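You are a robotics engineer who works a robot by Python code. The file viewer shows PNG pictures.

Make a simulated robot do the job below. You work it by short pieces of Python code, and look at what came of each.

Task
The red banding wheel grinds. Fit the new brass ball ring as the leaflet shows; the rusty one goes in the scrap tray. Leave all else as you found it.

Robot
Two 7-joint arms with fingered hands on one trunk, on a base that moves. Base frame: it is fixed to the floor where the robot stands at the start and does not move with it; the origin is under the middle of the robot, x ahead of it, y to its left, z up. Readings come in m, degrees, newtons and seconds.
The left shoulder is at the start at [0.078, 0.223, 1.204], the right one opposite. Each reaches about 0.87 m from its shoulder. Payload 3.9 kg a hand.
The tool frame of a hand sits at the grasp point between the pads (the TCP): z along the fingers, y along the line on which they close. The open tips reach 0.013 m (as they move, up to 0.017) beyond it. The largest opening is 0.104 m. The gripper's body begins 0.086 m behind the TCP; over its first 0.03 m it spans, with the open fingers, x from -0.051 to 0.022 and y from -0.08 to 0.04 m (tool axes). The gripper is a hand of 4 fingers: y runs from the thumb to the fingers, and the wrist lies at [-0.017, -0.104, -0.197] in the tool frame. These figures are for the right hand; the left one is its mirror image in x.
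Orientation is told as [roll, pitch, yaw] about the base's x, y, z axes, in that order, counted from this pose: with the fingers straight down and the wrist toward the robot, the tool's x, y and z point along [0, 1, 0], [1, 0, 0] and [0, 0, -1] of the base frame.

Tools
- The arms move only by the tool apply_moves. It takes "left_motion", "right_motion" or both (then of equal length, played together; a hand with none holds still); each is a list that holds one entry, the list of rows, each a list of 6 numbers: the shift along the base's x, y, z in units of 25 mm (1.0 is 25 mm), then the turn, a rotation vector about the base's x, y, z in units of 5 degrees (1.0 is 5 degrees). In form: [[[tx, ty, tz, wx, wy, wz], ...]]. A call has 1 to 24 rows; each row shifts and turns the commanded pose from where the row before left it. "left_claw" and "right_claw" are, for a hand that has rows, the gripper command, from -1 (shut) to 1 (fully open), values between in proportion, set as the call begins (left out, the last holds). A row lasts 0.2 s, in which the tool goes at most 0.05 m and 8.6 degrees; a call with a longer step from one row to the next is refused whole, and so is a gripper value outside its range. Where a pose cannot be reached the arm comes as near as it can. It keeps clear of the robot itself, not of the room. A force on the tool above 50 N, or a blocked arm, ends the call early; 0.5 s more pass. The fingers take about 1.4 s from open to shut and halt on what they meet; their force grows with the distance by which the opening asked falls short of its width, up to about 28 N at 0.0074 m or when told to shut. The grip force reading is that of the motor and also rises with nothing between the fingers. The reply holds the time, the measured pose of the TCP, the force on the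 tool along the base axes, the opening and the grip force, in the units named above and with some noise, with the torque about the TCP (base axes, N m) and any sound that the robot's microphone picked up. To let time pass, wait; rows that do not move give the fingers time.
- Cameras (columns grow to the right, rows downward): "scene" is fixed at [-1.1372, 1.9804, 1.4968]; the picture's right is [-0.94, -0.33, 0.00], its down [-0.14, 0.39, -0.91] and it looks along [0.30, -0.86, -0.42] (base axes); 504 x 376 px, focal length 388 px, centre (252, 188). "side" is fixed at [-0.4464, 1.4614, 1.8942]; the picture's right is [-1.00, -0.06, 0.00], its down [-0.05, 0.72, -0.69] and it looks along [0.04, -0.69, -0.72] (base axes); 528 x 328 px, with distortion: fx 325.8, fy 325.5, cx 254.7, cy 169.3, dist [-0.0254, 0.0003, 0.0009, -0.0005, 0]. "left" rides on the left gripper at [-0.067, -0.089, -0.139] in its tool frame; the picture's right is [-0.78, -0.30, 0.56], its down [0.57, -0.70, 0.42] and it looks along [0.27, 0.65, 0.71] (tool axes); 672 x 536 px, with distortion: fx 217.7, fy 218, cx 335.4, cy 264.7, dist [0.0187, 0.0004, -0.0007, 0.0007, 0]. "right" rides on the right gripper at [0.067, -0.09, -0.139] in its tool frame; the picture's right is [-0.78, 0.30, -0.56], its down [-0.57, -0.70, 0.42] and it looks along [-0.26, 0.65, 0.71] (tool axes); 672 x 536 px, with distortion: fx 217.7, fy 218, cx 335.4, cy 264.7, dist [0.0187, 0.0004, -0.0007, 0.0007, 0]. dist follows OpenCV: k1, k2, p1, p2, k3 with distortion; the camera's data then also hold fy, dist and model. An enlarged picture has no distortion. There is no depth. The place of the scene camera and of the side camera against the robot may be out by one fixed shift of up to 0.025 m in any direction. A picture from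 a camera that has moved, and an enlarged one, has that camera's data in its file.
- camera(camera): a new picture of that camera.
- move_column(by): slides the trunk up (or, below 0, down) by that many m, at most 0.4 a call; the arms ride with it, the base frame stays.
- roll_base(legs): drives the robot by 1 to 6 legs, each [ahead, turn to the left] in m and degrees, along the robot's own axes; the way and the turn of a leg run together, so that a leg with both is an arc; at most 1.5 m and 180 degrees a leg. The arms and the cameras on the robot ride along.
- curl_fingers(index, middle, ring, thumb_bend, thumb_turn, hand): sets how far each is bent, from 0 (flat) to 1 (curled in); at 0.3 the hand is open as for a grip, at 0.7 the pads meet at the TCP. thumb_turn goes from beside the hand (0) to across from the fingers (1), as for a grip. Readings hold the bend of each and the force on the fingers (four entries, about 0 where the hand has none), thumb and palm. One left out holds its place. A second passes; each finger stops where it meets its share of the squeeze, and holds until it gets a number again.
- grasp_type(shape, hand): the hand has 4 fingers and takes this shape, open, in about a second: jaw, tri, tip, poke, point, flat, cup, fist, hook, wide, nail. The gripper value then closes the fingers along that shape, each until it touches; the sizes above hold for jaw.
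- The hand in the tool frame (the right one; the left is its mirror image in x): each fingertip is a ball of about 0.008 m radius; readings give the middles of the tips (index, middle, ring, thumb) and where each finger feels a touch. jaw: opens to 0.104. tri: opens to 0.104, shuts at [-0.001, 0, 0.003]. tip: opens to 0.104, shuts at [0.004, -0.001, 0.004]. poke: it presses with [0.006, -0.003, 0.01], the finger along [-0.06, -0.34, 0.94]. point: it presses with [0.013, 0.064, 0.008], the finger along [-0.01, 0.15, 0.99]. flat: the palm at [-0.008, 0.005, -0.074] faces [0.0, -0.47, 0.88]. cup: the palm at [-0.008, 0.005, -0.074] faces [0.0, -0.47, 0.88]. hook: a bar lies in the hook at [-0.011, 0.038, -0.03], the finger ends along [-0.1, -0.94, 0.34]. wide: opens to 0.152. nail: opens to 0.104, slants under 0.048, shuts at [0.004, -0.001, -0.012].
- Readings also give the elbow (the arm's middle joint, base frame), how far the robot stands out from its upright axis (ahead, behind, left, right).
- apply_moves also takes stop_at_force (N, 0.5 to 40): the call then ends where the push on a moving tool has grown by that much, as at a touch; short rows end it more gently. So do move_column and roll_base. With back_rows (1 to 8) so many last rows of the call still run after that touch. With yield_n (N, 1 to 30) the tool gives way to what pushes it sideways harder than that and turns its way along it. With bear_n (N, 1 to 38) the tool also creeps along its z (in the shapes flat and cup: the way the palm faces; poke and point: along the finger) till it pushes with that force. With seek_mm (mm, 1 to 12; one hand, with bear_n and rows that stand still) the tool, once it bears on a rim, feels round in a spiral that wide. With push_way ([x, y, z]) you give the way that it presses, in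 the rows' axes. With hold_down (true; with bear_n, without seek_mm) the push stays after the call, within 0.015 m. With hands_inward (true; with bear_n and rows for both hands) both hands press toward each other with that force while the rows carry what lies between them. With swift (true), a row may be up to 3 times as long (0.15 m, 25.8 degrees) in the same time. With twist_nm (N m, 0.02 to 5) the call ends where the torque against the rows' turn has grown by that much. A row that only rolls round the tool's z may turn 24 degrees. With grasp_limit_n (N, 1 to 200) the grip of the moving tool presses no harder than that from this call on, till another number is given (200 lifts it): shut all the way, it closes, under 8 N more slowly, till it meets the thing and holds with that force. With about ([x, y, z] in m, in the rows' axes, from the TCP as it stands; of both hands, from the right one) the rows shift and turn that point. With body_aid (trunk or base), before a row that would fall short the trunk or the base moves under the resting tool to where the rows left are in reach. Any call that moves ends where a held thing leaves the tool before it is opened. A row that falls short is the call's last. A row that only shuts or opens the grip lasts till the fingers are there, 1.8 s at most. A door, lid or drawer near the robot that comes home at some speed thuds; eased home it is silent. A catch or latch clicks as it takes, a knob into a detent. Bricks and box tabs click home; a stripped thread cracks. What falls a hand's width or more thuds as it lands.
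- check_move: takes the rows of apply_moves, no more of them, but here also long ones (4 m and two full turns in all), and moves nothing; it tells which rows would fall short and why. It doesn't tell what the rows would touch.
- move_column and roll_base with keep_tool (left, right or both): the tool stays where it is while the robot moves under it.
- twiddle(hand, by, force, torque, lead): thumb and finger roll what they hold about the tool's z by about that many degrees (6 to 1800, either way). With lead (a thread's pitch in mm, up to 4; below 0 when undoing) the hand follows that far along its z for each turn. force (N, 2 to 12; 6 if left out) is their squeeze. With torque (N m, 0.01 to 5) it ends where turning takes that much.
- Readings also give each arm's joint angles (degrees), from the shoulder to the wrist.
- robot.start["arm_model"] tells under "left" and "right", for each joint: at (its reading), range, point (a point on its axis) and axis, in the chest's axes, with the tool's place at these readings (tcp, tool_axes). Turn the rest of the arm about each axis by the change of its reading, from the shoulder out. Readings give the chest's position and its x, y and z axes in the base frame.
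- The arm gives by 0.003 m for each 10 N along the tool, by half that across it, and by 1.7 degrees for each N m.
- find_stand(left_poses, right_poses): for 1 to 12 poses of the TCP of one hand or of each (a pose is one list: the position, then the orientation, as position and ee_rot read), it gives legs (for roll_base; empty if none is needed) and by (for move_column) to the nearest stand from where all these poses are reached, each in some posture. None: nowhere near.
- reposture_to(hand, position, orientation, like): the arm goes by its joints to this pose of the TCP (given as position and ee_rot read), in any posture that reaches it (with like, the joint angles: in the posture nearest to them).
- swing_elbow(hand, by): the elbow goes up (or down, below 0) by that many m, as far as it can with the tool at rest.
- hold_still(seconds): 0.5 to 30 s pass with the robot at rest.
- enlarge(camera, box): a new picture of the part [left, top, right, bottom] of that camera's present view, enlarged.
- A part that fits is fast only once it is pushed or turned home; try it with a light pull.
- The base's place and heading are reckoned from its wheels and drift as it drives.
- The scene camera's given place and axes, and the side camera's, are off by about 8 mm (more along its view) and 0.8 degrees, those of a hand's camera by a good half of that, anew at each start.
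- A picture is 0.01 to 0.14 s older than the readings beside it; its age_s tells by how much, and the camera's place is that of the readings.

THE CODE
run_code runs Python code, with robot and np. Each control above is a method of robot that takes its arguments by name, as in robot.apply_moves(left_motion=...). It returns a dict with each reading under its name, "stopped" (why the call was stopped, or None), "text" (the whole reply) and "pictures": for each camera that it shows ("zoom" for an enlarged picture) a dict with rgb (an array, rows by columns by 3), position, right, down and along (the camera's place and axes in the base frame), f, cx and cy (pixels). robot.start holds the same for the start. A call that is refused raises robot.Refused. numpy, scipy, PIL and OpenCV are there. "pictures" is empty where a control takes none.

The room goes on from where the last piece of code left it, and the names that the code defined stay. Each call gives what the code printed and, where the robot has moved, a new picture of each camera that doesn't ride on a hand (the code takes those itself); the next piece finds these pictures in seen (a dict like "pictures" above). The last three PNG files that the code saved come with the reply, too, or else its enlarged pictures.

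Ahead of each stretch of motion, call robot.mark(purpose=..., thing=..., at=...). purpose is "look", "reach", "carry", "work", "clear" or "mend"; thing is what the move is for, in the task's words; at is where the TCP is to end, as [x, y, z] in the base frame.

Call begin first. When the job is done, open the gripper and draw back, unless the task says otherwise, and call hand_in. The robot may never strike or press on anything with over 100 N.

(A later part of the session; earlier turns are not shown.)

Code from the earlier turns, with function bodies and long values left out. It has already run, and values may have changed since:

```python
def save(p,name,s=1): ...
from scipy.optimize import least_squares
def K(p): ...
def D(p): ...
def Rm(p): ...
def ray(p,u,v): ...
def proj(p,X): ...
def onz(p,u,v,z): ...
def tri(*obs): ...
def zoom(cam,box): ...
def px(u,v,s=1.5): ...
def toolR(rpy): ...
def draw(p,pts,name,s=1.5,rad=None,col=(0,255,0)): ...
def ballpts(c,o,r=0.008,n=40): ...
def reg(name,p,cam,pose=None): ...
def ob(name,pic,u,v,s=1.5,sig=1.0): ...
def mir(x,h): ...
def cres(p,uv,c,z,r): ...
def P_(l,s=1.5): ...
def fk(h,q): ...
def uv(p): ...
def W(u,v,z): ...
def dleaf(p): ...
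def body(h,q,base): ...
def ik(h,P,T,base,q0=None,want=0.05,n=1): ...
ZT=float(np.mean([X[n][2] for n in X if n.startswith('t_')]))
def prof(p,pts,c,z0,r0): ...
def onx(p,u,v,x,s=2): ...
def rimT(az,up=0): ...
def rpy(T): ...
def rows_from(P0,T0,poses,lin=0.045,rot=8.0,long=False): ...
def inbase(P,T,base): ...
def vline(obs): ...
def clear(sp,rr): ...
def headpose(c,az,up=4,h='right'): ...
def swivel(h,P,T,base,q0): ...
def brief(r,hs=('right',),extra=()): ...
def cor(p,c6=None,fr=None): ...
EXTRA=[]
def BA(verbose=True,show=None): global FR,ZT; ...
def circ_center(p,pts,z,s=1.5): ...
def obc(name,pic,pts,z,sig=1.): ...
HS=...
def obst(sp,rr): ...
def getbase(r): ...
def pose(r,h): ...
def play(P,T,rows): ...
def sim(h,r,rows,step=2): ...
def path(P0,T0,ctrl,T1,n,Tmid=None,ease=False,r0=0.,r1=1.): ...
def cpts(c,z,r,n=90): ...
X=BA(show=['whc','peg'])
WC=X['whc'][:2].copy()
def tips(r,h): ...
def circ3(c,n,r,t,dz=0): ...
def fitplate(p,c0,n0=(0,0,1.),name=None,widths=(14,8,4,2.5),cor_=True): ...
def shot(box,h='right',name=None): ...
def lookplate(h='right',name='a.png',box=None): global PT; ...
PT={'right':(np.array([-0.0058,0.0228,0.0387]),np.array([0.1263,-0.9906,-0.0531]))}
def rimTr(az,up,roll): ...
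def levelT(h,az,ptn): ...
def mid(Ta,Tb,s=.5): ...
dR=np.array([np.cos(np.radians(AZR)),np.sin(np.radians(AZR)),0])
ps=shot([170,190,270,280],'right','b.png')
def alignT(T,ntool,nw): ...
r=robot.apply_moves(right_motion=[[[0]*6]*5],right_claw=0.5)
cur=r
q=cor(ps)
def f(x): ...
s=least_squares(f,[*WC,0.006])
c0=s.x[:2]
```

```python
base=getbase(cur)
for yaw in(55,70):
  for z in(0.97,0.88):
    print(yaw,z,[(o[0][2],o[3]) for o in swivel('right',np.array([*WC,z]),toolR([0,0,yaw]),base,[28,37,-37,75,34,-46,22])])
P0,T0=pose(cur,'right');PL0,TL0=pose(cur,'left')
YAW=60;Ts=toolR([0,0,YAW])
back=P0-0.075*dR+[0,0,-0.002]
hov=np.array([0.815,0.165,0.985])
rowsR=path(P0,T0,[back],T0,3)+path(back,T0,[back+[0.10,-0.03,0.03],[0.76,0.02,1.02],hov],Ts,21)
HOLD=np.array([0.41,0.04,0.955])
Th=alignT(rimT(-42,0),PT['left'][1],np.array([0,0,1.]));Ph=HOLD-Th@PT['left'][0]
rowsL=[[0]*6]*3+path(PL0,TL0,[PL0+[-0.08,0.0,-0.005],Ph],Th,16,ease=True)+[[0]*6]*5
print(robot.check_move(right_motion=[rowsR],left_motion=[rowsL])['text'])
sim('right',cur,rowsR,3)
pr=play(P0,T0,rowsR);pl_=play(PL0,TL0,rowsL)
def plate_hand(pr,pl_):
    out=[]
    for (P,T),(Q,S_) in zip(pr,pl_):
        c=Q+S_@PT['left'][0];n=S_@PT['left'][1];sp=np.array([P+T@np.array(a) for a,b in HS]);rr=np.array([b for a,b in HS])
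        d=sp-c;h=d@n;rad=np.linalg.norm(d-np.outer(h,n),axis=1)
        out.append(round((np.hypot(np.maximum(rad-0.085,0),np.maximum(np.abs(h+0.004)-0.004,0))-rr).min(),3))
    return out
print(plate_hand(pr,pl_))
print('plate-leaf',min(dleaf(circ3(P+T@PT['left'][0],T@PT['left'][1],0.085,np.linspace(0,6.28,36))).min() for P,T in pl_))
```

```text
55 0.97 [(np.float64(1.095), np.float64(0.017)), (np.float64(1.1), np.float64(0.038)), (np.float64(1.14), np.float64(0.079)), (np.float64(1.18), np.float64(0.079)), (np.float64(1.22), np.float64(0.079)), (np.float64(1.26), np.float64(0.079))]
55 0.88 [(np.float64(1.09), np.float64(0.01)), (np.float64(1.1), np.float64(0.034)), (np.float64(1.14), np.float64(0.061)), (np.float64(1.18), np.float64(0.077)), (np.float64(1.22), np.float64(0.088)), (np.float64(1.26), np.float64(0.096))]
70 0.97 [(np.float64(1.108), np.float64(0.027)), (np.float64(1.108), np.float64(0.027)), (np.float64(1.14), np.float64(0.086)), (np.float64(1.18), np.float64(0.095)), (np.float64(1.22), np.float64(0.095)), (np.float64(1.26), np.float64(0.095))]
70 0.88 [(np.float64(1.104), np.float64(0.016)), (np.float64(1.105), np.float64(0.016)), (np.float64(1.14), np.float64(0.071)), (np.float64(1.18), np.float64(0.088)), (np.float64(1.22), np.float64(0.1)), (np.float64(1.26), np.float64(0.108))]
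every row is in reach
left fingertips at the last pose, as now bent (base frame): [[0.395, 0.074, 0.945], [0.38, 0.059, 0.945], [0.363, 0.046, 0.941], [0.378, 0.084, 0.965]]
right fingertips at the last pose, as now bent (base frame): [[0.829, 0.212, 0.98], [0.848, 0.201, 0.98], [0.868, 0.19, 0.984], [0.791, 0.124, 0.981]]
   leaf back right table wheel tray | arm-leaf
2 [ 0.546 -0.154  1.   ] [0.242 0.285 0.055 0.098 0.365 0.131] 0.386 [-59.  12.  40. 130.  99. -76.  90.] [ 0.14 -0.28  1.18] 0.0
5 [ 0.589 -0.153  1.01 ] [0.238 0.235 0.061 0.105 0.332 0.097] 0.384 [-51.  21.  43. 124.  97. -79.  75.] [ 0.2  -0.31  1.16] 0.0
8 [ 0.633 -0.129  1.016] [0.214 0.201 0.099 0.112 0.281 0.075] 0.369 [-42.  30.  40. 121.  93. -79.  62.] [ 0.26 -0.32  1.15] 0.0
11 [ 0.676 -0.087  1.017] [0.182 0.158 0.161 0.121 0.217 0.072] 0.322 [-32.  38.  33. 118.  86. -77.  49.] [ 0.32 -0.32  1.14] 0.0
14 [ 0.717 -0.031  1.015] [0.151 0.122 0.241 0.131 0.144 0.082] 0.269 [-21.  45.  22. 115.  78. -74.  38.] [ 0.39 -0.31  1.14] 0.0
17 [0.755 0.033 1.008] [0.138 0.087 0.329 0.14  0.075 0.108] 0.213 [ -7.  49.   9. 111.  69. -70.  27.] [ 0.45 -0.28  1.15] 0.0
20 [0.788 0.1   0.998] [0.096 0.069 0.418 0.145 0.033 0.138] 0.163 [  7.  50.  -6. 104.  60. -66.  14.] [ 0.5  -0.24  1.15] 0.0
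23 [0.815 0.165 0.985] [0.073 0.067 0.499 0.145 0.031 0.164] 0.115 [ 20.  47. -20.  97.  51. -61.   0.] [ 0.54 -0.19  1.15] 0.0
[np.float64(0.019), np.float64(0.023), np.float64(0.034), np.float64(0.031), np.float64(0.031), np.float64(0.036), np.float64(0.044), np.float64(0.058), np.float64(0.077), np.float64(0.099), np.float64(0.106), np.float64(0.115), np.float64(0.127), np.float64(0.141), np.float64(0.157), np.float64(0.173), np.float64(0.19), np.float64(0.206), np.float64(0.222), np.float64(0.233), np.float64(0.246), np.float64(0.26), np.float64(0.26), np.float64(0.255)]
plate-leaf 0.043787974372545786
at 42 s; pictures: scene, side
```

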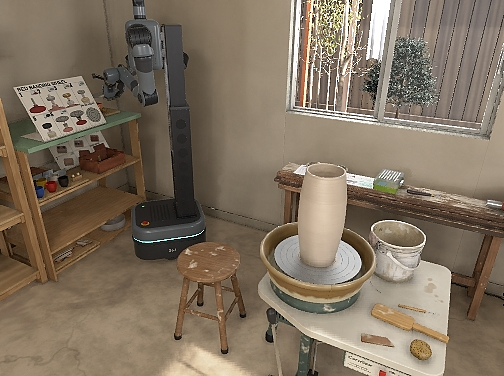

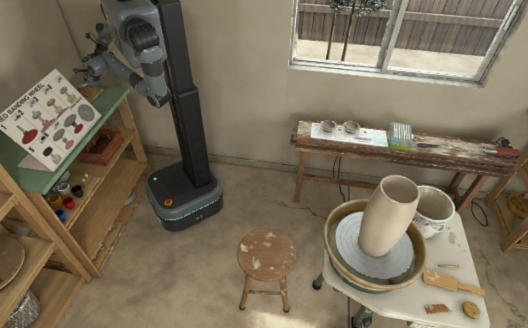

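```python
robot.mark(purpose='reach',thing='black collar',at=[float(WC[0]),float(WC[1]),0.903])
r=robot.apply_moves(right_motion=[rowsR],left_motion=[rowsL],right_claw=1.0); brief(r,('right','left')); cur=r
r=robot.grasp_type(shape='tri',hand='right'); brief(r); cur=r
cl,nl=lookplate('left','a.png')
p=shot([0,0,672,536],name='b.png')
ps2=shot([230,230,390,390],name='c.png')
```

```text
t 48.2 stopped: None
  right position [0.8148, 0.1647, 0.9842]
  right ee_rot [-0.1, 0.1, 60.0]
  right force [0.6, 0.0, 0.6]
  right ft_torque [0.02, 0.01, -0.02]
  right grip_width 0.1029
  right bend [0.31, 0.3, 0.3, 0.3, 0.98]
  right finger forces [0.0, 0.0, 0.0, 0.0, 0.0, 0.1]
  right fingertips [[0.0117, 0.0566, 0.0026], [-0.0106, 0.0598, 0.0042], [-0.0348, 0.0602, 0.0015], [-0.0001, -0.0603, 0.0009]]
  right joint angles [19.7, 46.6, -19.4, 96.8, 50.6, -61.5, 0.1]
  right elbow [0.5334, -0.1868, 1.1514]
  left position [0.3805, 0.0653, 0.9778]
  left ee_rot [-90.3, 78.3, 48.0]
  left force [0.3, -0.3, -0.1]
  left ft_torque [0.09, 0.16, -0.01]
  left grip_width 0.0141
  left bend [0.47, 0.51, 0.52, 0.76, 0.98]
  left finger forces [20.5, 9.0, 0.0, 0.0, 22.9, 0.0]
  left fingertips [[-0.0101, 0.0368, 0.0045], [0.011, 0.033, 0.0037], [0.032, 0.0309, -0.0005], [-0.0099, 0.0158, -0.0157]]
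  left joint angles [-35.0, 27.2, -66.5, 132.3, -3.5, -39.7, 145.7]
  left elbow [-0.129, 0.243, 1.1101]
  base [0.1336, 0.0458, 35.8] [0.1355, 0.0435, 1.3325]
  + left_touch [[-0.0111, 0.0316, 0.0061], [0.0101, 0.0278, 0.0041], None, [-0.0088, 0.0217, -0.0155]]
  + left joints allow a turn about the tool's z of [20.0, -80.0]
  + right joints allow a turn about the tool's z of [170.0, -90.0]
t 49.1 stopped: None
  right position [0.8148, 0.1648, 0.9841]
  right ee_rot [0.0, 0.2, 60.0]
  right force [-0.4, 0.5, 0.4]
  right ft_torque [0.0, -0.02, -0.03]
  right grip_width 0.1028
  right bend [0.31, 0.3, 0.93, 0.3, 0.98]
  right finger forces [0.1, 0.0, 0.0, 0.0, 0.1, 0.0]
  right fingertips [[0.0117, 0.0566, 0.0026], [-0.0106, 0.0598, 0.0042], [-0.0302, -0.0063, -0.0507], [-0.0001, -0.0603, 0.0009]]
  right joint angles [19.7, 46.6, -19.4, 96.8, 50.6, -61.5, 0.2]
  right elbow [0.5334, -0.1868, 1.1514]
  base [0.1336, 0.0458, 35.8] [0.1356, 0.0437, 1.3325]
  + left_touch [[-0.0107, 0.0318, 0.0056], [0.0097, 0.0274, 0.0042], None, [-0.0093, 0.0219, -0.0158]]
plate [0.4105 0.041  0.9533] tilt x,y deg [ 1.136 -1.488] n 139 mad 0.24
in tool [0.0033 0.0243 0.0384] [-0.1967 -0.9799  0.0331] pitch 0.1
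at 49 s; pictures: scene, side, a.png, b.png, c.png
```

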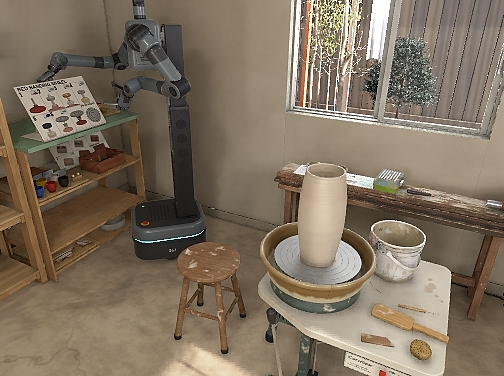

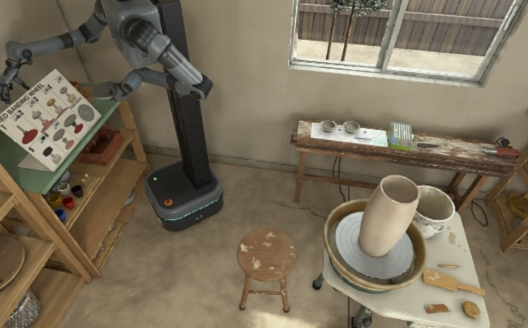

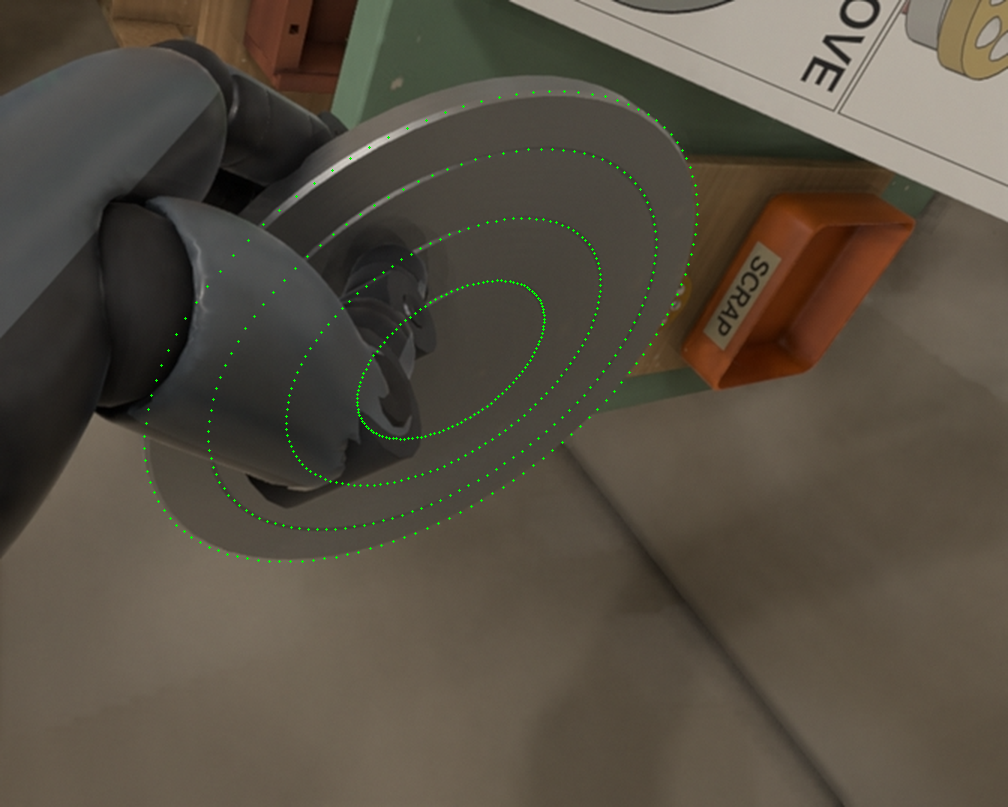

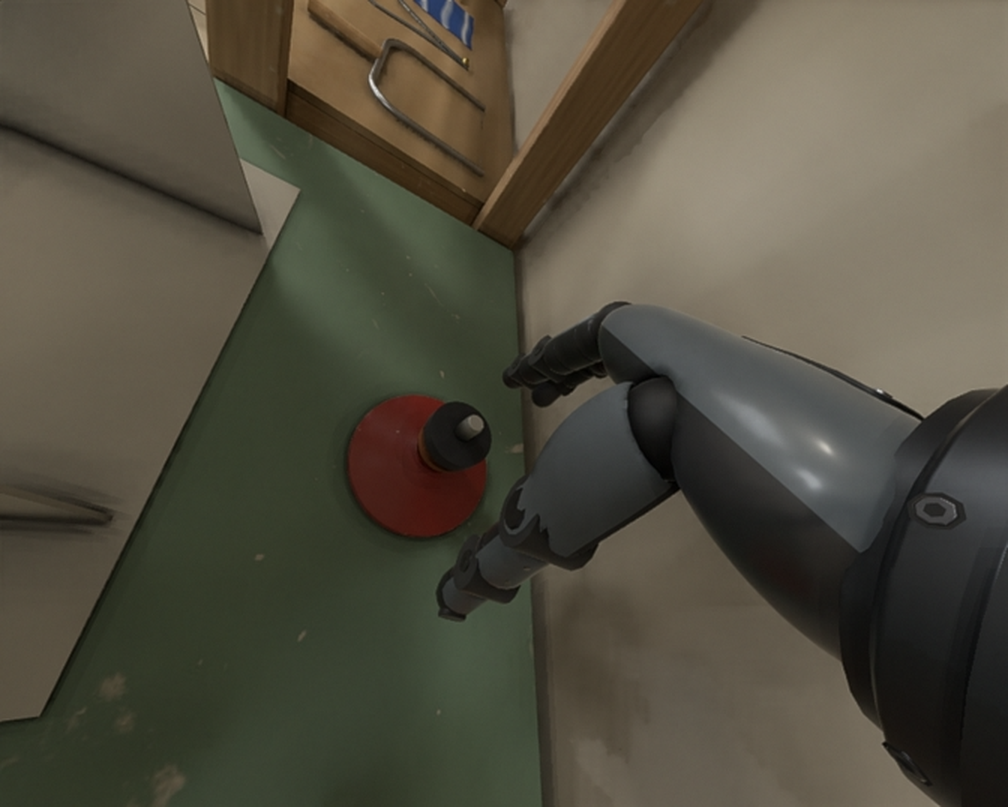

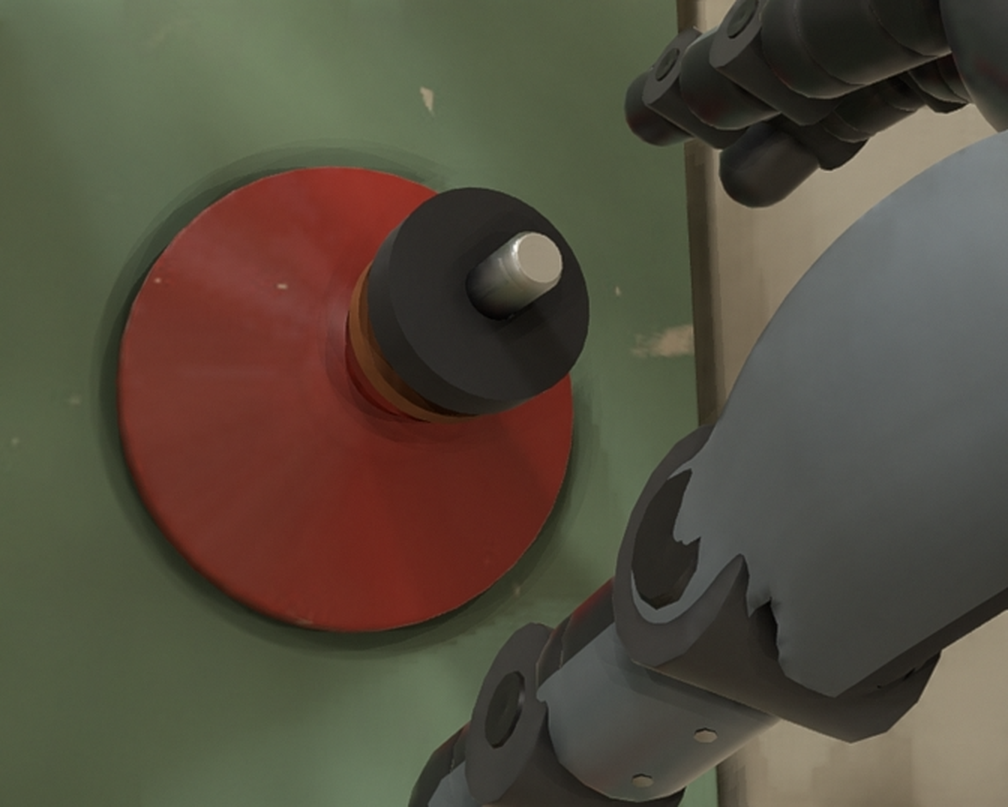

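```python
ps3=shot([20,330,320,536],name='a.png')
q=cor(ps2)
footpts=P_([(150,272),(200,212),(270,175),(340,167),(410,178),(572,390),(566,460),(530,535),(470,598)])
footlow=P_([(118,400),(130,480),(180,557),(250,610),(340,632)])
coltop=P_([(470,187),(530,203),(575,255),(589,315),(570,368),(520,399),(460,390),(415,350),(394,290),(402,232),(430,200)])
shtop=P_([(537,234),(556,246),(562,265),(545,283),(525,275),(517,255),(522,240)])
def f(x): return cres(q,footpts,x[:2],x[2]+0.006,x[3])+cres(q,footlow,x[:2],x[2]+0.001,x[3]+.0002)+cres(q,coltop,x[:2],x[4],x[5])+cres(q,shtop,x[:2],x[6],x[7])+[(x[2]-ZT)*1000]
s=least_squares(f,[*WC,ZT,0.065,0.905,0.026,0.925,0.005]);print(s.x,np.round(s.fun,1))
print(proj(q,X['t_spot12'])*1.5+.25,(517,590))
print(proj(cor(ps3),[X[k] for k in('t_spot11','t_spot1','t_spot10','foot')])*1.5+.25)
```

```text
[0.837  0.2155 0.8276 0.065  0.9066 0.0258 0.9268 0.0057] [-0.2  0.6  0.8  0.2  2.   0.9 -0.6 -3.4 -0.7 -2.   1.4  0.6  0.9 -0.4
  0.5  1.3 -0.1 -0.4 -0.9  0.6  1.8  0.8 -1.7 -1.1 -0.4 -0.2  0.1  0.5
  0.6  0.7 -0.6 -1.   0. ]
[[518.996  596.9159]] (517, 590)
[[512.6176 242.1163]
 [608.5921 418.0126]
 [913.6332 589.7097]
 [ 20.6834 598.4529]]
at 49 s; pictures: a.png
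```

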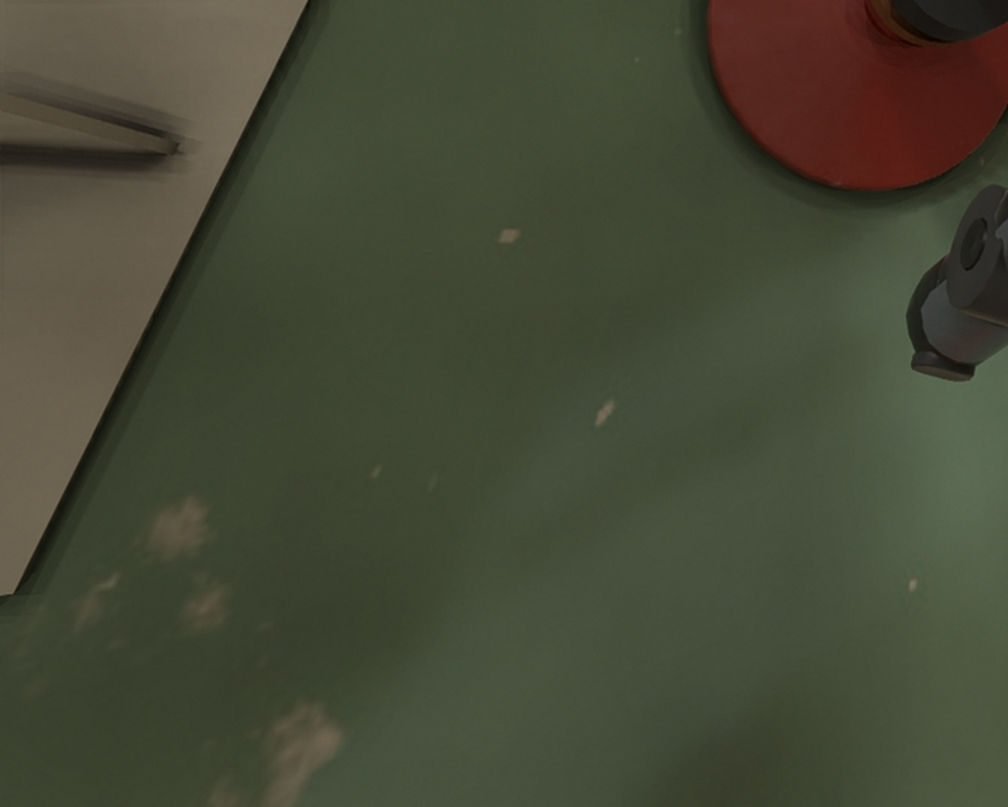

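```python
AX=np.array([0.837,0.2155])
def tcp_for(c,ztip,T,ct=(-0.0005,0.001,0.004)): return np.array([c[0],c[1],ztip])-T@np.array(ct)
Pg=tcp_for(AX,0.9015,Ts);P0,T0=pose(cur,'right')
rows=path(P0,T0,[Pg+[0,0,0.07],Pg+[0,0,0.035],Pg],Ts,8,ease=True)
robot.mark(purpose='reach',thing='black collar',at=[float(v) for v in Pg])
r=robot.apply_moves(right_motion=[rows],right_claw=0.45); brief(r); cur=r
print(r['left_fingertips'],r['left_finger forces'])
pg=shot([240,220,400,400],name='a.png')
```

```text
t 51.1 stopped: None
  right position [0.8359, 0.2157, 0.9043]
  right ee_rot [0.0, 0.2, 60.0]
  right force [-1.3, -0.4, 0.0]
  right ft_torque [0.02, 0.03, 0.01]
  right grip_width 0.0749
  right bend [0.41, 0.41, 0.95, 0.41, 0.99]
  right finger forces [0.0, 0.0, 0.0, 0.0, 0.0, 0.0]
  right fingertips [[0.0107, 0.0445, 0.0045], [-0.0113, 0.046, 0.0042], [-0.0294, -0.0073, -0.054], [0.0003, -0.0454, 0.0024]]
  right joint angles [28.0, 36.3, -27.4, 76.1, 47.1, -51.5, -4.6]
  right elbow [0.539, -0.1193, 1.1374]
  base [0.1336, 0.0458, 35.8] [0.1356, 0.0437, 1.3325]
  + left_touch [[-0.0107, 0.0321, 0.0064], [0.0105, 0.0277, 0.0039], None, [-0.0088, 0.0219, -0.0164]]
  + right joints allow a turn about the tool's z of [120.0, -50.0]
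[[-0.0101, 0.0368, 0.0045], [0.011, 0.033, 0.0037], [0.032, 0.0309, -0.0005], [-0.0099, 0.0158, -0.0157]] [20.7, 8.9, 0.1, 0.1, 22.8, 0.1]
at 51 s; pictures: scene, side, a.png
```

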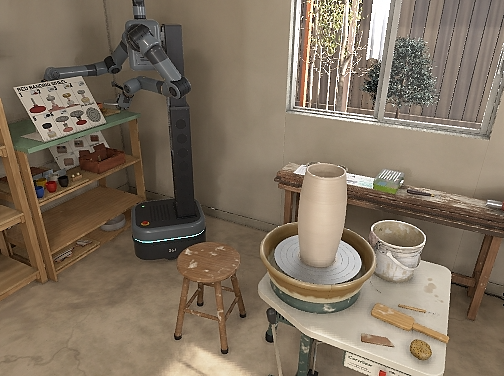

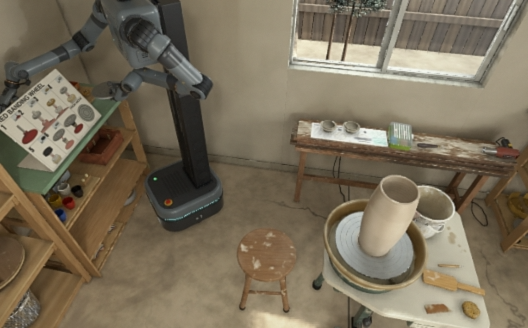

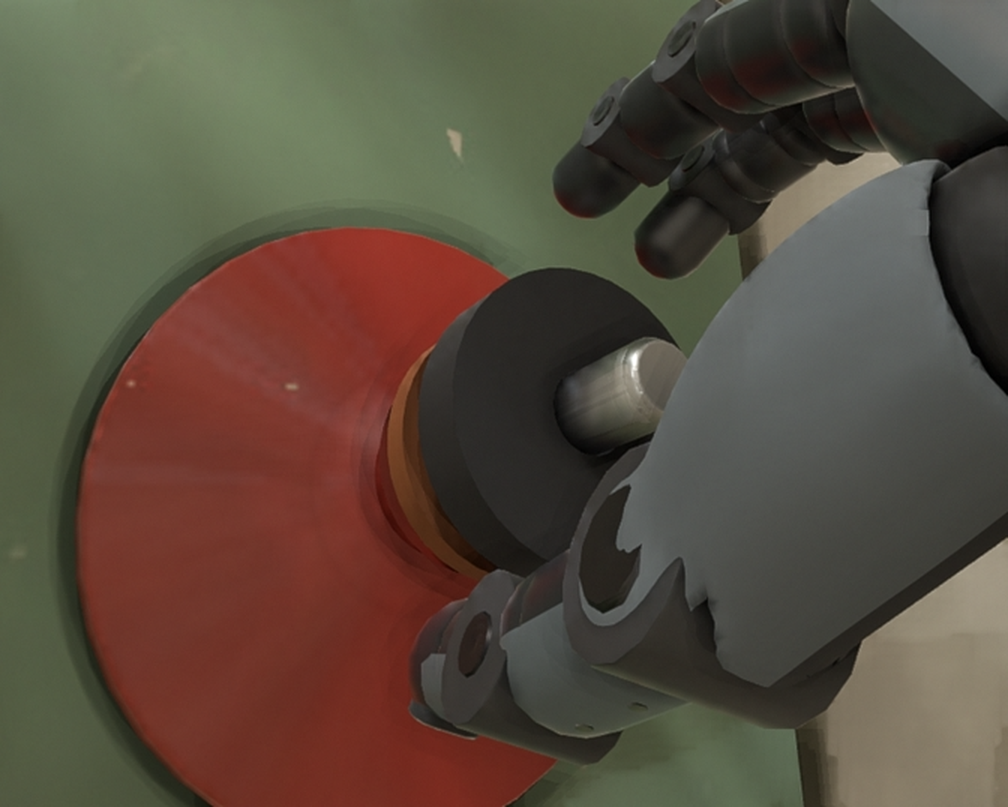

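```python
q=cor(pg);P,T=pose(cur,'right')
ct=P_([(560,267),(610,277),(650,305),(678,343),(510,280),(472,317),(454,380),(462,445),(495,510),(545,558)])
cb=P_([(432,352),(418,410),(430,478),(462,535),(495,567)])
fp=P_([(150,330),(220,265),(300,233),(380,227),(460,248),(505,277)]);fl=P_([(78,540),(90,640),(130,735),(180,800)])
def f(x): return cres(q,ct,x[:2],x[2],x[3])+cres(q,cb,x[:2],x[4],x[3])+cres(q,fp,x[5:7],x[7]+0.006,0.065)+cres(q,fl,x[5:7],x[7]+.001,0.0652)+list((x[:2]-x[5:7])/0.0003)
s=least_squares(f,[*AX,0.906,0.026,0.894,*AX,ZT]);print(s.x,np.round(s.fun,1))
print('tool',T.T@(np.r_[s.x[:3]]-P))
```

```text
[0.8364 0.2143 0.9077 0.0259 0.8954 0.8367 0.2135 0.8308] [-0.3  0.8  0.4 -1.4 -0.   1.1  0.7 -0.1 -1.2 -0.5  0.4  0.4 -0.6 -0.5
  0.6  0.3  1.5  0.5  0.7  0.1 -2.4 -3.6 -2.5  0.3  4.4 -1.   2.6]
tool [-0.0011 -0.001  -0.0034]
at 51 s; pictures: none, as the robot has not moved
```

```python
r=robot.apply_moves(right_motion=[[[0]*6]],right_claw=-1,grasp_limit_n=12); brief(r); cur=r
pg=shot([240,220,400,400],name='a.png')
```

```text
t 53.4 stopped: None
  right position [0.8355, 0.2159, 0.9047]
  right ee_rot [0.0, 0.1, 60.0]
  right force [0.4, 0.9, 0.0]
  right ft_torque [0.02, -0.01, 0.01]
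  right grip_width 0.041
  right bend [0.57, 0.56, 0.99, 0.51, 1.0]
  right finger forces [5.9, 6.2, 0.0, 0.1, 12.0, 0.0]
  right fingertips [[0.0087, 0.025, 0.0043], [-0.0113, 0.0262, 0.0031], [-0.0303, -0.0065, -0.0606], [0.0002, -0.0349, 0.0034]]
  right joint angles [28.0, 36.3, -27.4, 76.2, 47.1, -51.6, -4.6]
  right elbow [0.5448, -0.1234, 1.1347]
  base [0.1336, 0.0458, 35.8] [0.1354, 0.0437, 1.3325]
  + left_mean force [0.06, 0.09, -0.07]
  + left_touch [[-0.0111, 0.0325, 0.0059], [0.0101, 0.0278, 0.0038], None, [-0.0087, 0.0218, -0.0159]]
  + right_mean force [-0.02, -0.1, 0.28]
  + right_touch [[0.0055, 0.0196, 0.0046], [-0.0092, 0.0214, 0.0047], None, [0.0003, -0.0291, 0.0024]]
  + right joints allow a turn about the tool's z of [120.0, -50.0]
at 53 s; pictures: scene, side, a.png
```

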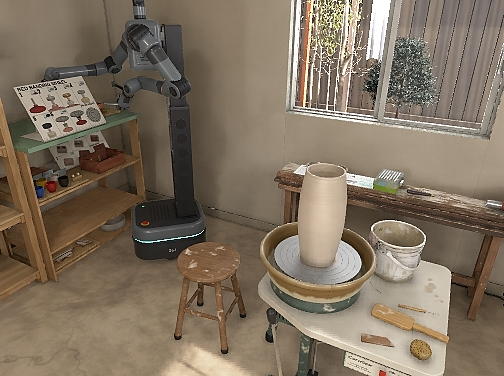

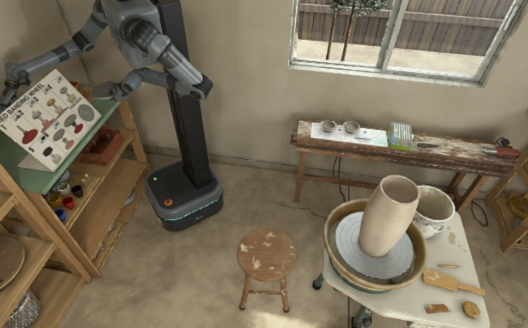

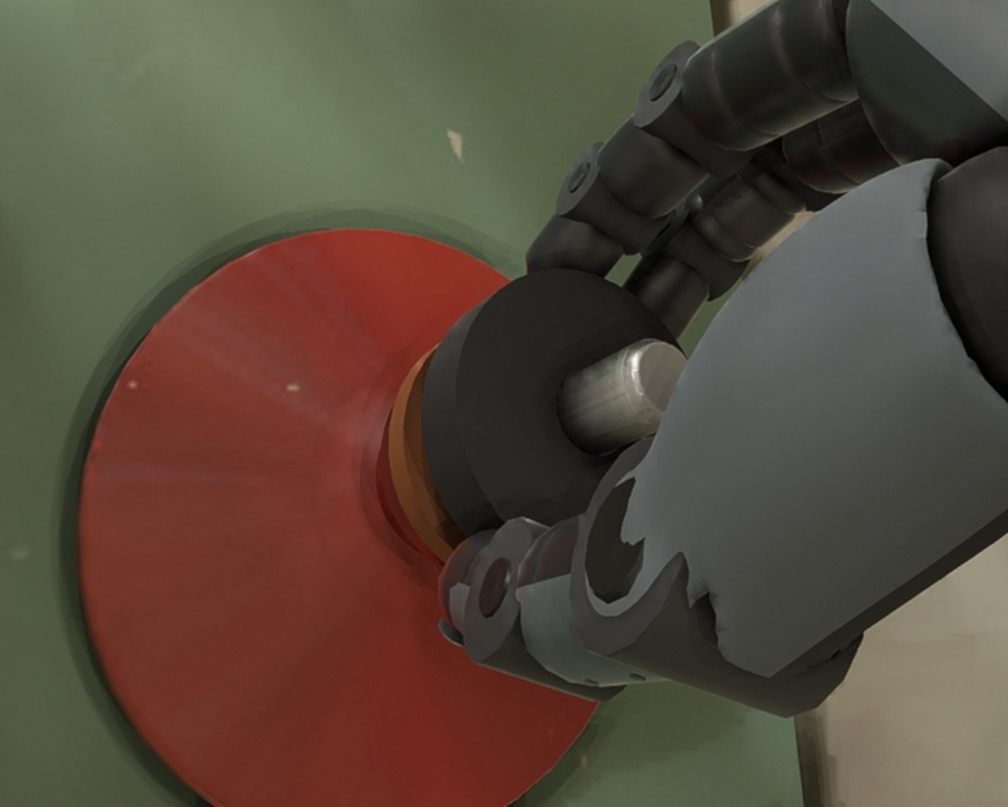

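```python
COL_GRIP=(pose(cur,'right'),pg)
def up(dz,n): return [[0,0,dz/n/0.025,0,0,0]]*n
def lstat(r): print('  left',r['left_fingertips'][0],r['left_fingertips'][3],r['left_finger forces'])
P0,T0=pose(cur,'right')
PC=W(0.29,0.285,0.848)
P1=P0+[0,0,0.045]
rows=up(0.045,5)+path(P1,T0,[P1+[0,0,0.015],PC+[0,0,0.11],PC],T0,12,ease=True)
robot.mark(purpose='carry',thing='black collar',at=[float(PC[0]),float(PC[1]),0.839])
r=robot.apply_moves(right_motion=[rows]); brief(r); cur=r
if r['stopped'] is None:
    r=robot.apply_moves(right_motion=[up(-0.014,7)],stop_at_force=2.5); brief(r); cur=r
lstat(r)
pg=shot([240,220,400,400],name='a.png')
```

```text
t 57.8 stopped: None
  right position [0.7386, 0.0789, 0.8495]
  right ee_rot [0.0, 0.1, 60.0]
  right force [-0.4, -1.1, -1.7]
  right ft_torque [-0.02, 0.03, 0.01]
  right grip_width 0.0406
  right bend [0.57, 0.56, 1.0, 0.51, 1.0]
  right finger forces [5.8, 6.6, 0.1, 0.0, 11.9, 0.0]
  right fingertips [[0.0087, 0.025, 0.0043], [-0.0113, 0.0262, 0.0031], [-0.03, -0.0059, -0.0631], [0.0002, -0.0349, 0.0034]]
  right joint angles [-3.6, 45.9, -19.3, 101.7, 44.3, -44.7, -4.4]
  right elbow [0.4491, -0.2551, 1.1216]
  base [0.1336, 0.0458, 35.8] [0.1356, 0.0437, 1.3325]
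  + left_touch [[-0.0109, 0.0315, 0.0065], [0.0099, 0.0283, 0.0044], None, [-0.009, 0.0222, -0.0159]]
  + right_touch [[0.0061, 0.0201, 0.0036], [-0.009, 0.0213, 0.0039], None, [0.0003, -0.029, 0.0035]]
  + right joints allow a turn about the tool's z of [210.0, -180.0]
t 59.5 stopped: stopped in row 6 (right hand): the force on the tool changed by as much as was asked; the commanded pose now lies on the row's line, as far along as the tool got
  right position [0.7381, 0.0797, 0.8432]
  right ee_rot [0.0, 0.1, 60.0]
  right force [0.3, -0.1, 0.9]
  right ft_torque [0.05, 0.0, -0.01]
  right grip_width 0.0405
  right bend [0.57, 0.56, 1.0, 0.51, 1.0]
  right finger forces [7.3, 6.7, 0.0, 0.1, 12.3, 0.0]
  right fingertips [[0.0087, 0.025, 0.0043], [-0.0113, 0.0262, 0.0031], [-0.03, -0.0059, -0.0631], [0.0002, -0.0349, 0.0034]]
  right joint angles [-3.4, 45.4, -19.8, 100.5, 44.3, -43.8, -5.0]
  right elbow [0.4509, -0.2541, 1.1199]
  base [0.1335, 0.0458, 35.8] [0.1353, 0.0435, 1.3325]
  + left_touch [[-0.0106, 0.0321, 0.0058], [0.0105, 0.0283, 0.0031], None, [-0.0095, 0.0225, -0.0164]]
  + right_touch [[0.0066, 0.0209, 0.0049], [-0.0085, 0.0213, 0.0034], None, [0.0001, -0.0288, 0.0031]]
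  + right joints allow a turn about the tool's z of [210.0, -180.0]
  + stopped in row 6 (right hand) the force on the tool changed by as much as was asked; the commanded pose now lies on the row's line, as far along as the tool got
  left [-0.0101, 0.0368, 0.0045] [-0.0099, 0.0158, -0.0157] [20.6, 8.9, 0.0, 0.0, 23.0, 0.0]
at 59 s; pictures: scene, side, a.png
```

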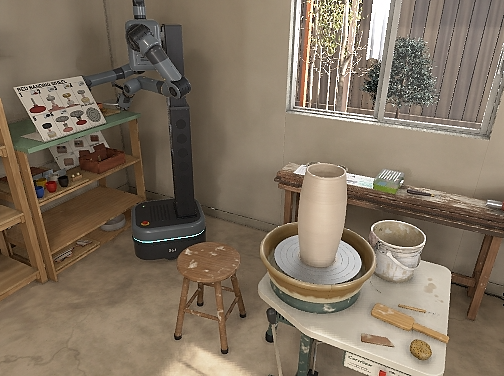

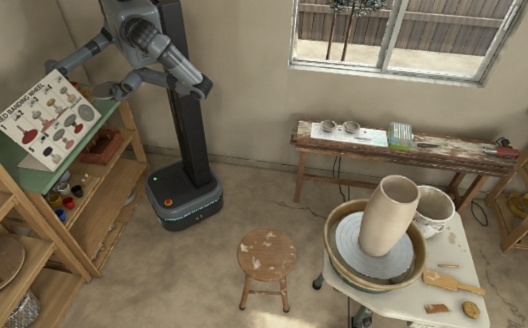

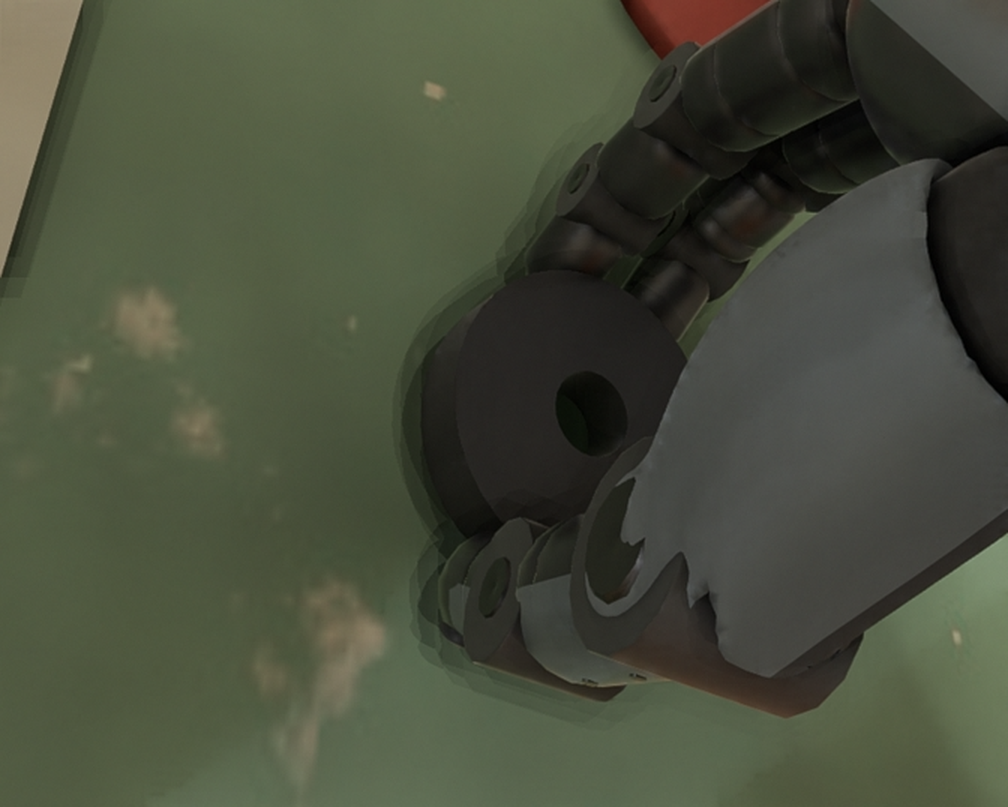

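```python
q=cor(pg);P,T=pose(cur,'right')
ct=P_([(560,270),(610,280),(650,307),(685,358),(510,283),(474,319),(457,380),(464,445),(497,512)])
cb=P_([(434,354),(421,410),(432,478),(458,528)])
def f(x): return cres(q,ct,x[:2],x[2],0.026)+cres(q,cb,x[:2],x[3],0.026)
s=least_squares(f,[*P[:2],0.843,0.831]);print(s.x,np.round(s.fun,1),T.T@(s.x[:3]-P))
a,b=px(434,91),px(956,637);d0=np.linalg.norm(X['t_spot11']-X['t_spot10'])
for z in(0.826,0.828,0.830,0.832): print(z,np.linalg.norm(onz(q,*a,z)-onz(q,*b,z))-d0,onz(q,*a,z)-X['t_spot11'])
print(prof(q,[(556,400),(565,378),(585,371),(612,385),(627,418),(618,447),(595,456),(568,438)],s.x[:2],s.x[2],0.007))
```

```text
[0.7402 0.0769 0.8439 0.8314] [-0.8  0.5  1.  -0.9 -0.2  0.6 -0.1 -0.1 -0.   0.  -0.1 -0.3  0.4] [-0.0032 -0.0013 -0.0007]
0.826 0.0024557527154884518 [ 0.      0.0021 -0.0017]
0.828 0.00023668954632660721 [-0.0011  0.0006  0.0003]
0.83 -0.0019823736228352373 [-0.0022 -0.0008  0.0023]
0.832 -0.004201436791997054 [-0.0033 -0.0023  0.0043]
(array([0.8436, 0.0073]), array([-0.1,  0.2, -0.6, -0.6,  0.4,  0.5,  0.5, -0.5]))
at 59 s; pictures: none, as the robot has not moved
```

```python
ob('t_spot11',pg['name'],434,91);ob('t_spot10',pg['name'],956,637)
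for k,u_,v_ in(('t_spot11',509,236),('t_spot1',605,412),('t_spot10',912,584)): ob(k,ps3['name'],u_,v_)
ob('t_spot12',ps2['name'],517,590);ob('t_spot12',ps['name'],256,131,sig=1.5)
ob('t_spot13',ps2['name'],618,291);ob('t_spot13',ps['name'],126,293,sig=1.5);ob('t_spot13','w3',355,204)
ob('t_spot14',ps2['name'],427,98,sig=2);ob('t_spot14',COL_GRIP[1]['name'],455,143,sig=2);ob('t_spot14',ps['name'],360,574,sig=3)
ob('t_spot15',ps2['name'],75,401);ob('t_spot15',COL_GRIP[1]['name'],19,553);ob('t_spot15',ps['name'],678,547,sig=1.5)
EXTRA[:]=[lambda X,zt:[(zt-0.8313)/0.0005]]
import inspect
```

```text
at 59 s; pictures: none, as the robot has not moved
```

```python
g=BA.__code__
consts=tuple({0.08:0.12,0.0005:0.0005}.get(c,c) if isinstance(c,float) else c for c in g.co_consts)
def patch(code):
    cs=[]
    for c in code.co_consts:
        if hasattr(c,'co_consts'): c=patch(c)
        elif isinstance(c,float) and c==0.08: c=0.12
        elif isinstance(c,float) and c==0.0005: c=0.0009
        cs.append(c)
    return code.replace(co_consts=tuple(cs))
BA.__code__=patch(g)
X=BA(show=['whc','peg','t_spot11','t_spot10'])
q=cor(pg);P,T=pose(cur,'right');d0=np.linalg.norm(X['t_spot11']-X['t_spot10'])
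s=least_squares(lambda x:cres(q,ct,x[:2],x[2],0.026)+cres(q,cb,x[:2],x[3],0.026),[*P[:2],0.843,0.831]);print(s.x,T.T@(s.x[:3]-P))
```

```text
cost 40.58482516793812 zt 0.8306199742793001 zb 0.8429274541727517 fr [ 0.0009 -0.0002 -0.0018]
left [ 0.0369  0.1201 -0.1873] [-2.0652  0.7547 -9.5908]
right [-0.3959  0.1313 -0.1579] [ 0.4795 -0.8316  7.1638]
whc [0.8365 0.2119 0.9444]
peg [ 0.618  -0.0638  0.8676]
t_spot11 [0.7227 0.1442 0.8306]
t_spot10 [0.8423 0.0315 0.8307]
left0 [ 0.01 -0.02 -0.01] [-0.3 -0.4 -0.1]
left1 [-0.01 -0.01  0.02] [-0.3 -0.2 -0.2]
left2 [ 0.04 -0.02 -0.03] [-0.1 -0.4  0.1]
right0 [-0.01  0.06 -0.01] [-0.3 -0.1  0.1]
right1 [ 0.04 -0.06  0.06] [ 0.2  0.3 -0.4]
right2 [ 0.02 -0.09  0.03] [-0.2 -0.  -0.1]
right3 [-0.01  0.03  0.03] [0.2 0.7 0. ]
right@34.2 [-0.15  0.04 -0.1 ] [-0.   1.   0.2]
right@49.1 [-0.07  0.02 -0.  ] [ 0.2  0.8 -0.2]
right@53.4 [-0.03  0.01 -0.02] [ 0.3  0.6 -0.2]
right@59.5 [0.01 0.02 0.  ] [ 0.3 -0.1  0. ]
[('b_spot2', 'zr', array([0.1, 2.7]))]
[0.7392 0.075  0.8459 0.8334] [-0.0033 -0.0035 -0.0027]
at 59 s; pictures: none, as the robot has not moved
```

```python
WC=X['whc'][:2].copy();AX=np.array([0.8364,0.2116]);LF=[X['leafBR'],X['leafBL'],X['leafTR']]
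P0,T0=pose(cur,'right');COL_SET=(P0.copy(),T0.copy(),s.x[:2].copy())
CT=(-0.001,0.0005,0.004)
Pg=tcp_for(AX,0.8945,Ts,CT)
hi=Pg+[0,0,0.055]
rows=[[0]*6]*2+path(P0,T0,[P0+[0,0,0.10],hi+[0,0,0.04],hi],Ts,10,ease=True)+path(hi,Ts,[Pg],Ts,4,ease=True)
for P,T in play(P0,T0,rows): print(np.round(P,3),round(np.linalg.norm(P[:2]-AX),3),end=' | ')
robot.mark(purpose='clear',thing='black collar',at=[float(v) for v in P0+[0,0,0.05]])
r=robot.apply_moves(right_motion=[rows[:5]],right_claw=0.35)
robot.mark(purpose='reach',thing='upper washer',at=[float(v) for v in Pg])
print(r['right_position'],r['stopped']);cur=r
pc=shot([200,200,420,420],name='b.png')
```

```text
[0.738 0.08  0.843] 0.165 | [0.738 0.08  0.843] 0.165 | [0.739 0.081 0.862] 0.163 | [0.744 0.088 0.885] 0.154 | [0.754 0.102 0.91 ] 0.137 | [0.769 0.122 0.933] 0.112 | [0.787 0.146 0.951] 0.083 | [0.804 0.17  0.962] 0.053 | [0.819 0.19  0.967] 0.028 | [0.829 0.203 0.966] 0.011 | [0.834 0.21  0.96 ] 0.003 | [0.835 0.212 0.954] 0.001 | [0.835 0.212 0.942] 0.001 | [0.835 0.212 0.926] 0.001 | [0.835 0.212 0.91 ] 0.001 | [0.835 0.212 0.898] 0.001 | [0.7541, 0.1016, 0.907] None
at 62 s; pictures: scene, side, b.png
```

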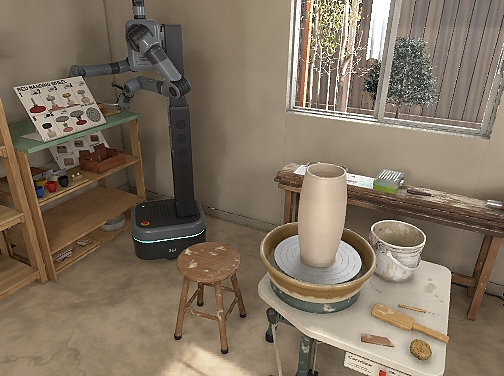

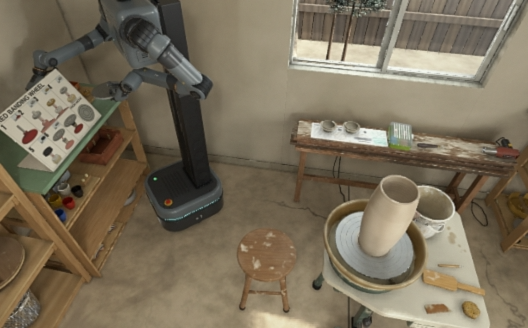

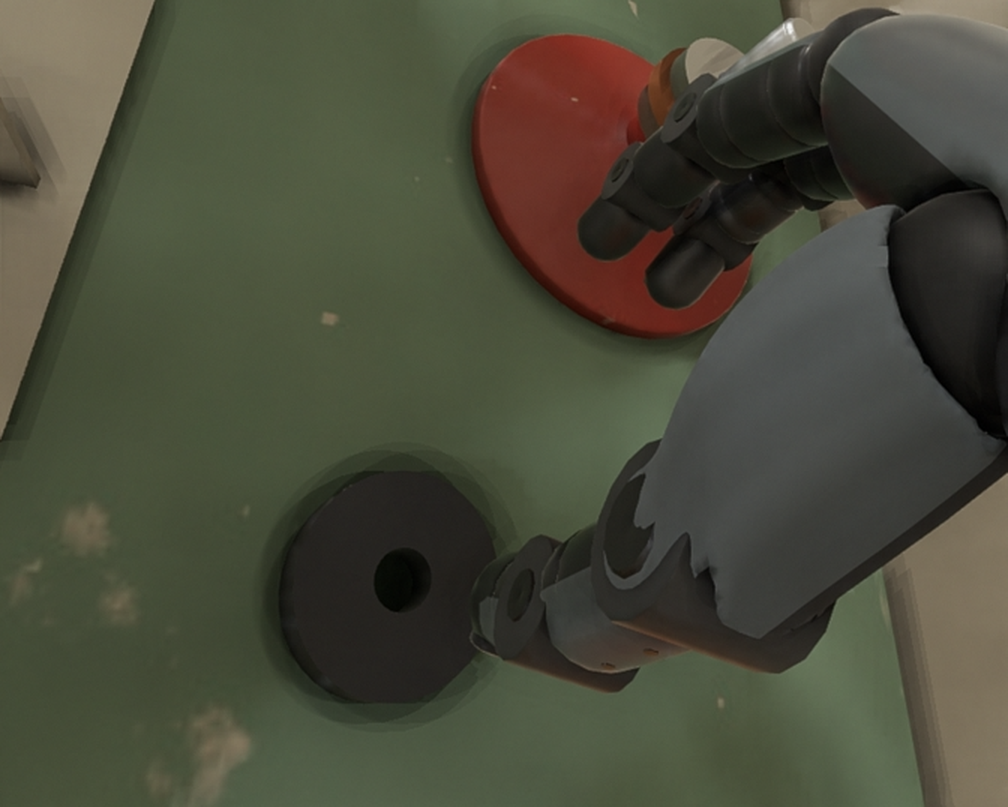

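```python
r=robot.apply_moves(right_motion=[rows[5:]]); brief(r); cur=r; lstat(r)
pg=shot([240,220,400,400],name='a.png')
```

```text
t 64.3 stopped: None
  right position [0.832, 0.2101, 0.8963]
  right ee_rot [0.1, -0.3, 60.0]
  right force [0.4, 0.3, -0.1]
  right ft_torque [-0.01, 0.0, 0.02]
  right grip_width 0.0686
  right bend [0.43, 0.43, 0.95, 0.44, 0.99]
  right finger forces [0.0, 0.1, 0.0, 0.1, 0.0, 0.0]
  right fingertips [[0.0108, 0.0415, 0.0042], [-0.0112, 0.0434, 0.0036], [-0.0303, -0.0066, -0.0539], [-0.0002, -0.044, 0.0024]]
  right joint angles [26.6, 36.7, -27.2, 76.7, 47.5, -50.3, -5.1]
  right elbow [0.537, -0.1277, 1.1317]
  base [0.1336, 0.0458, 35.8] [0.1365, 0.0435, 1.3313]
  + left_touch [[-0.0106, 0.0323, 0.006], [0.0101, 0.0276, 0.0041], None, [-0.0095, 0.022, -0.016]]
  + right joints allow a turn about the tool's z of [120.0, -50.0]
  left [-0.0101, 0.0368, 0.0045] [-0.0099, 0.0158, -0.0157] [20.7, 8.9, 0.0, 0.0, 23.1, 0.0]
at 64 s; pictures: scene, side, a.png
```

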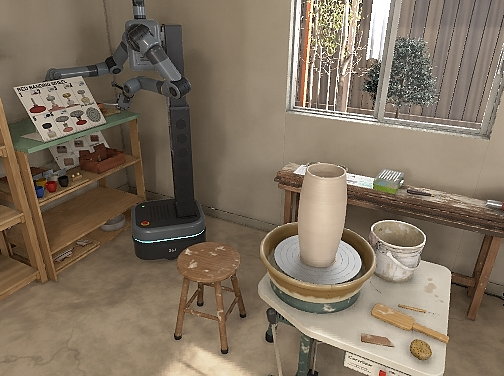

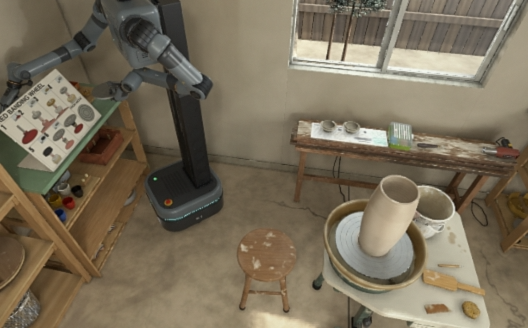

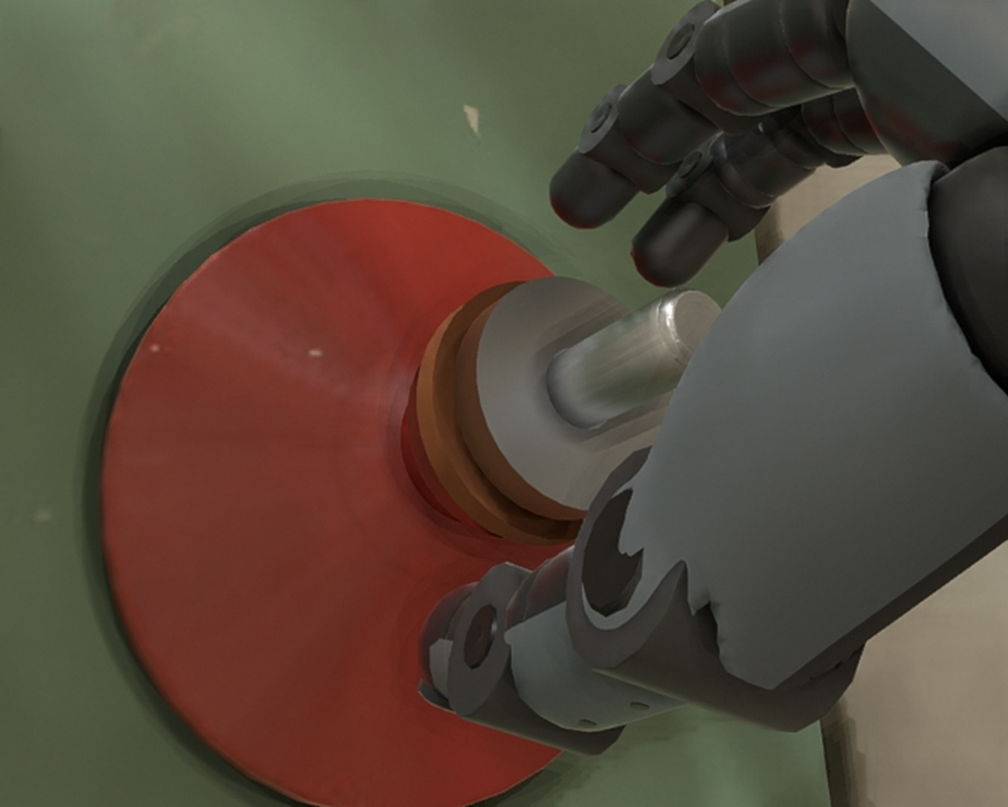

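```python
q=cor(pg);P,T=pose(cur,'right')
wt=P_([(560,276),(600,287),(625,305),(520,285),(490,317),(477,370),(487,425),(515,472),(555,502),(585,511)])
wb=P_([(463,340),(455,390),(468,448),(500,492),(545,517),(580,520)])
rb=P_([(440,325),(417,385),(425,450),(460,505),(510,537),(560,545)])
fp=P_([(170,305),(240,237),(320,203),(400,200),(480,222),(550,270)]);fl=P_([(103,490),(112,590),(150,690),(220,765)])
def f(x): return cres(q,wt,x[:2],x[2],x[3])+cres(q,wb,x[:2],x[4],x[3])+cres(q,rb,x[:2],x[8],0.024)+cres(q,fp,x[5:7],x[7]+0.006,0.065)+cres(q,fl,x[5:7],x[7]+.001,0.0652)+list((x[:2]-x[5:7])/0.0003)
s=least_squares(f,[*AX,0.896,0.021,0.888,*AX,ZT,0.88]);print(s.x,np.round(s.fun,1))
print('tool',T.T@(np.r_[s.x[:3]]-P))
```

```text
[0.8359 0.2124 0.8974 0.021  0.8895 0.8362 0.2116 0.8324 0.8818] [ 0.1  0.3 -0.1  0.1 -0.5 -0.4  0.1  0.6  0.1 -0.   0.  -0.7  0.3  0.5
 -0.2 -0.1  0.7  0.9  1.  -0.5 -2.1 -0.3 -1.5  0.2  1.1  0.4  0.4 -1.1
 -2.5 -1.1  2.5  1.3 -0.9  2.5]
tool [-0.0022  0.0039 -0.0011]
at 64 s; pictures: none, as the robot has not moved
```

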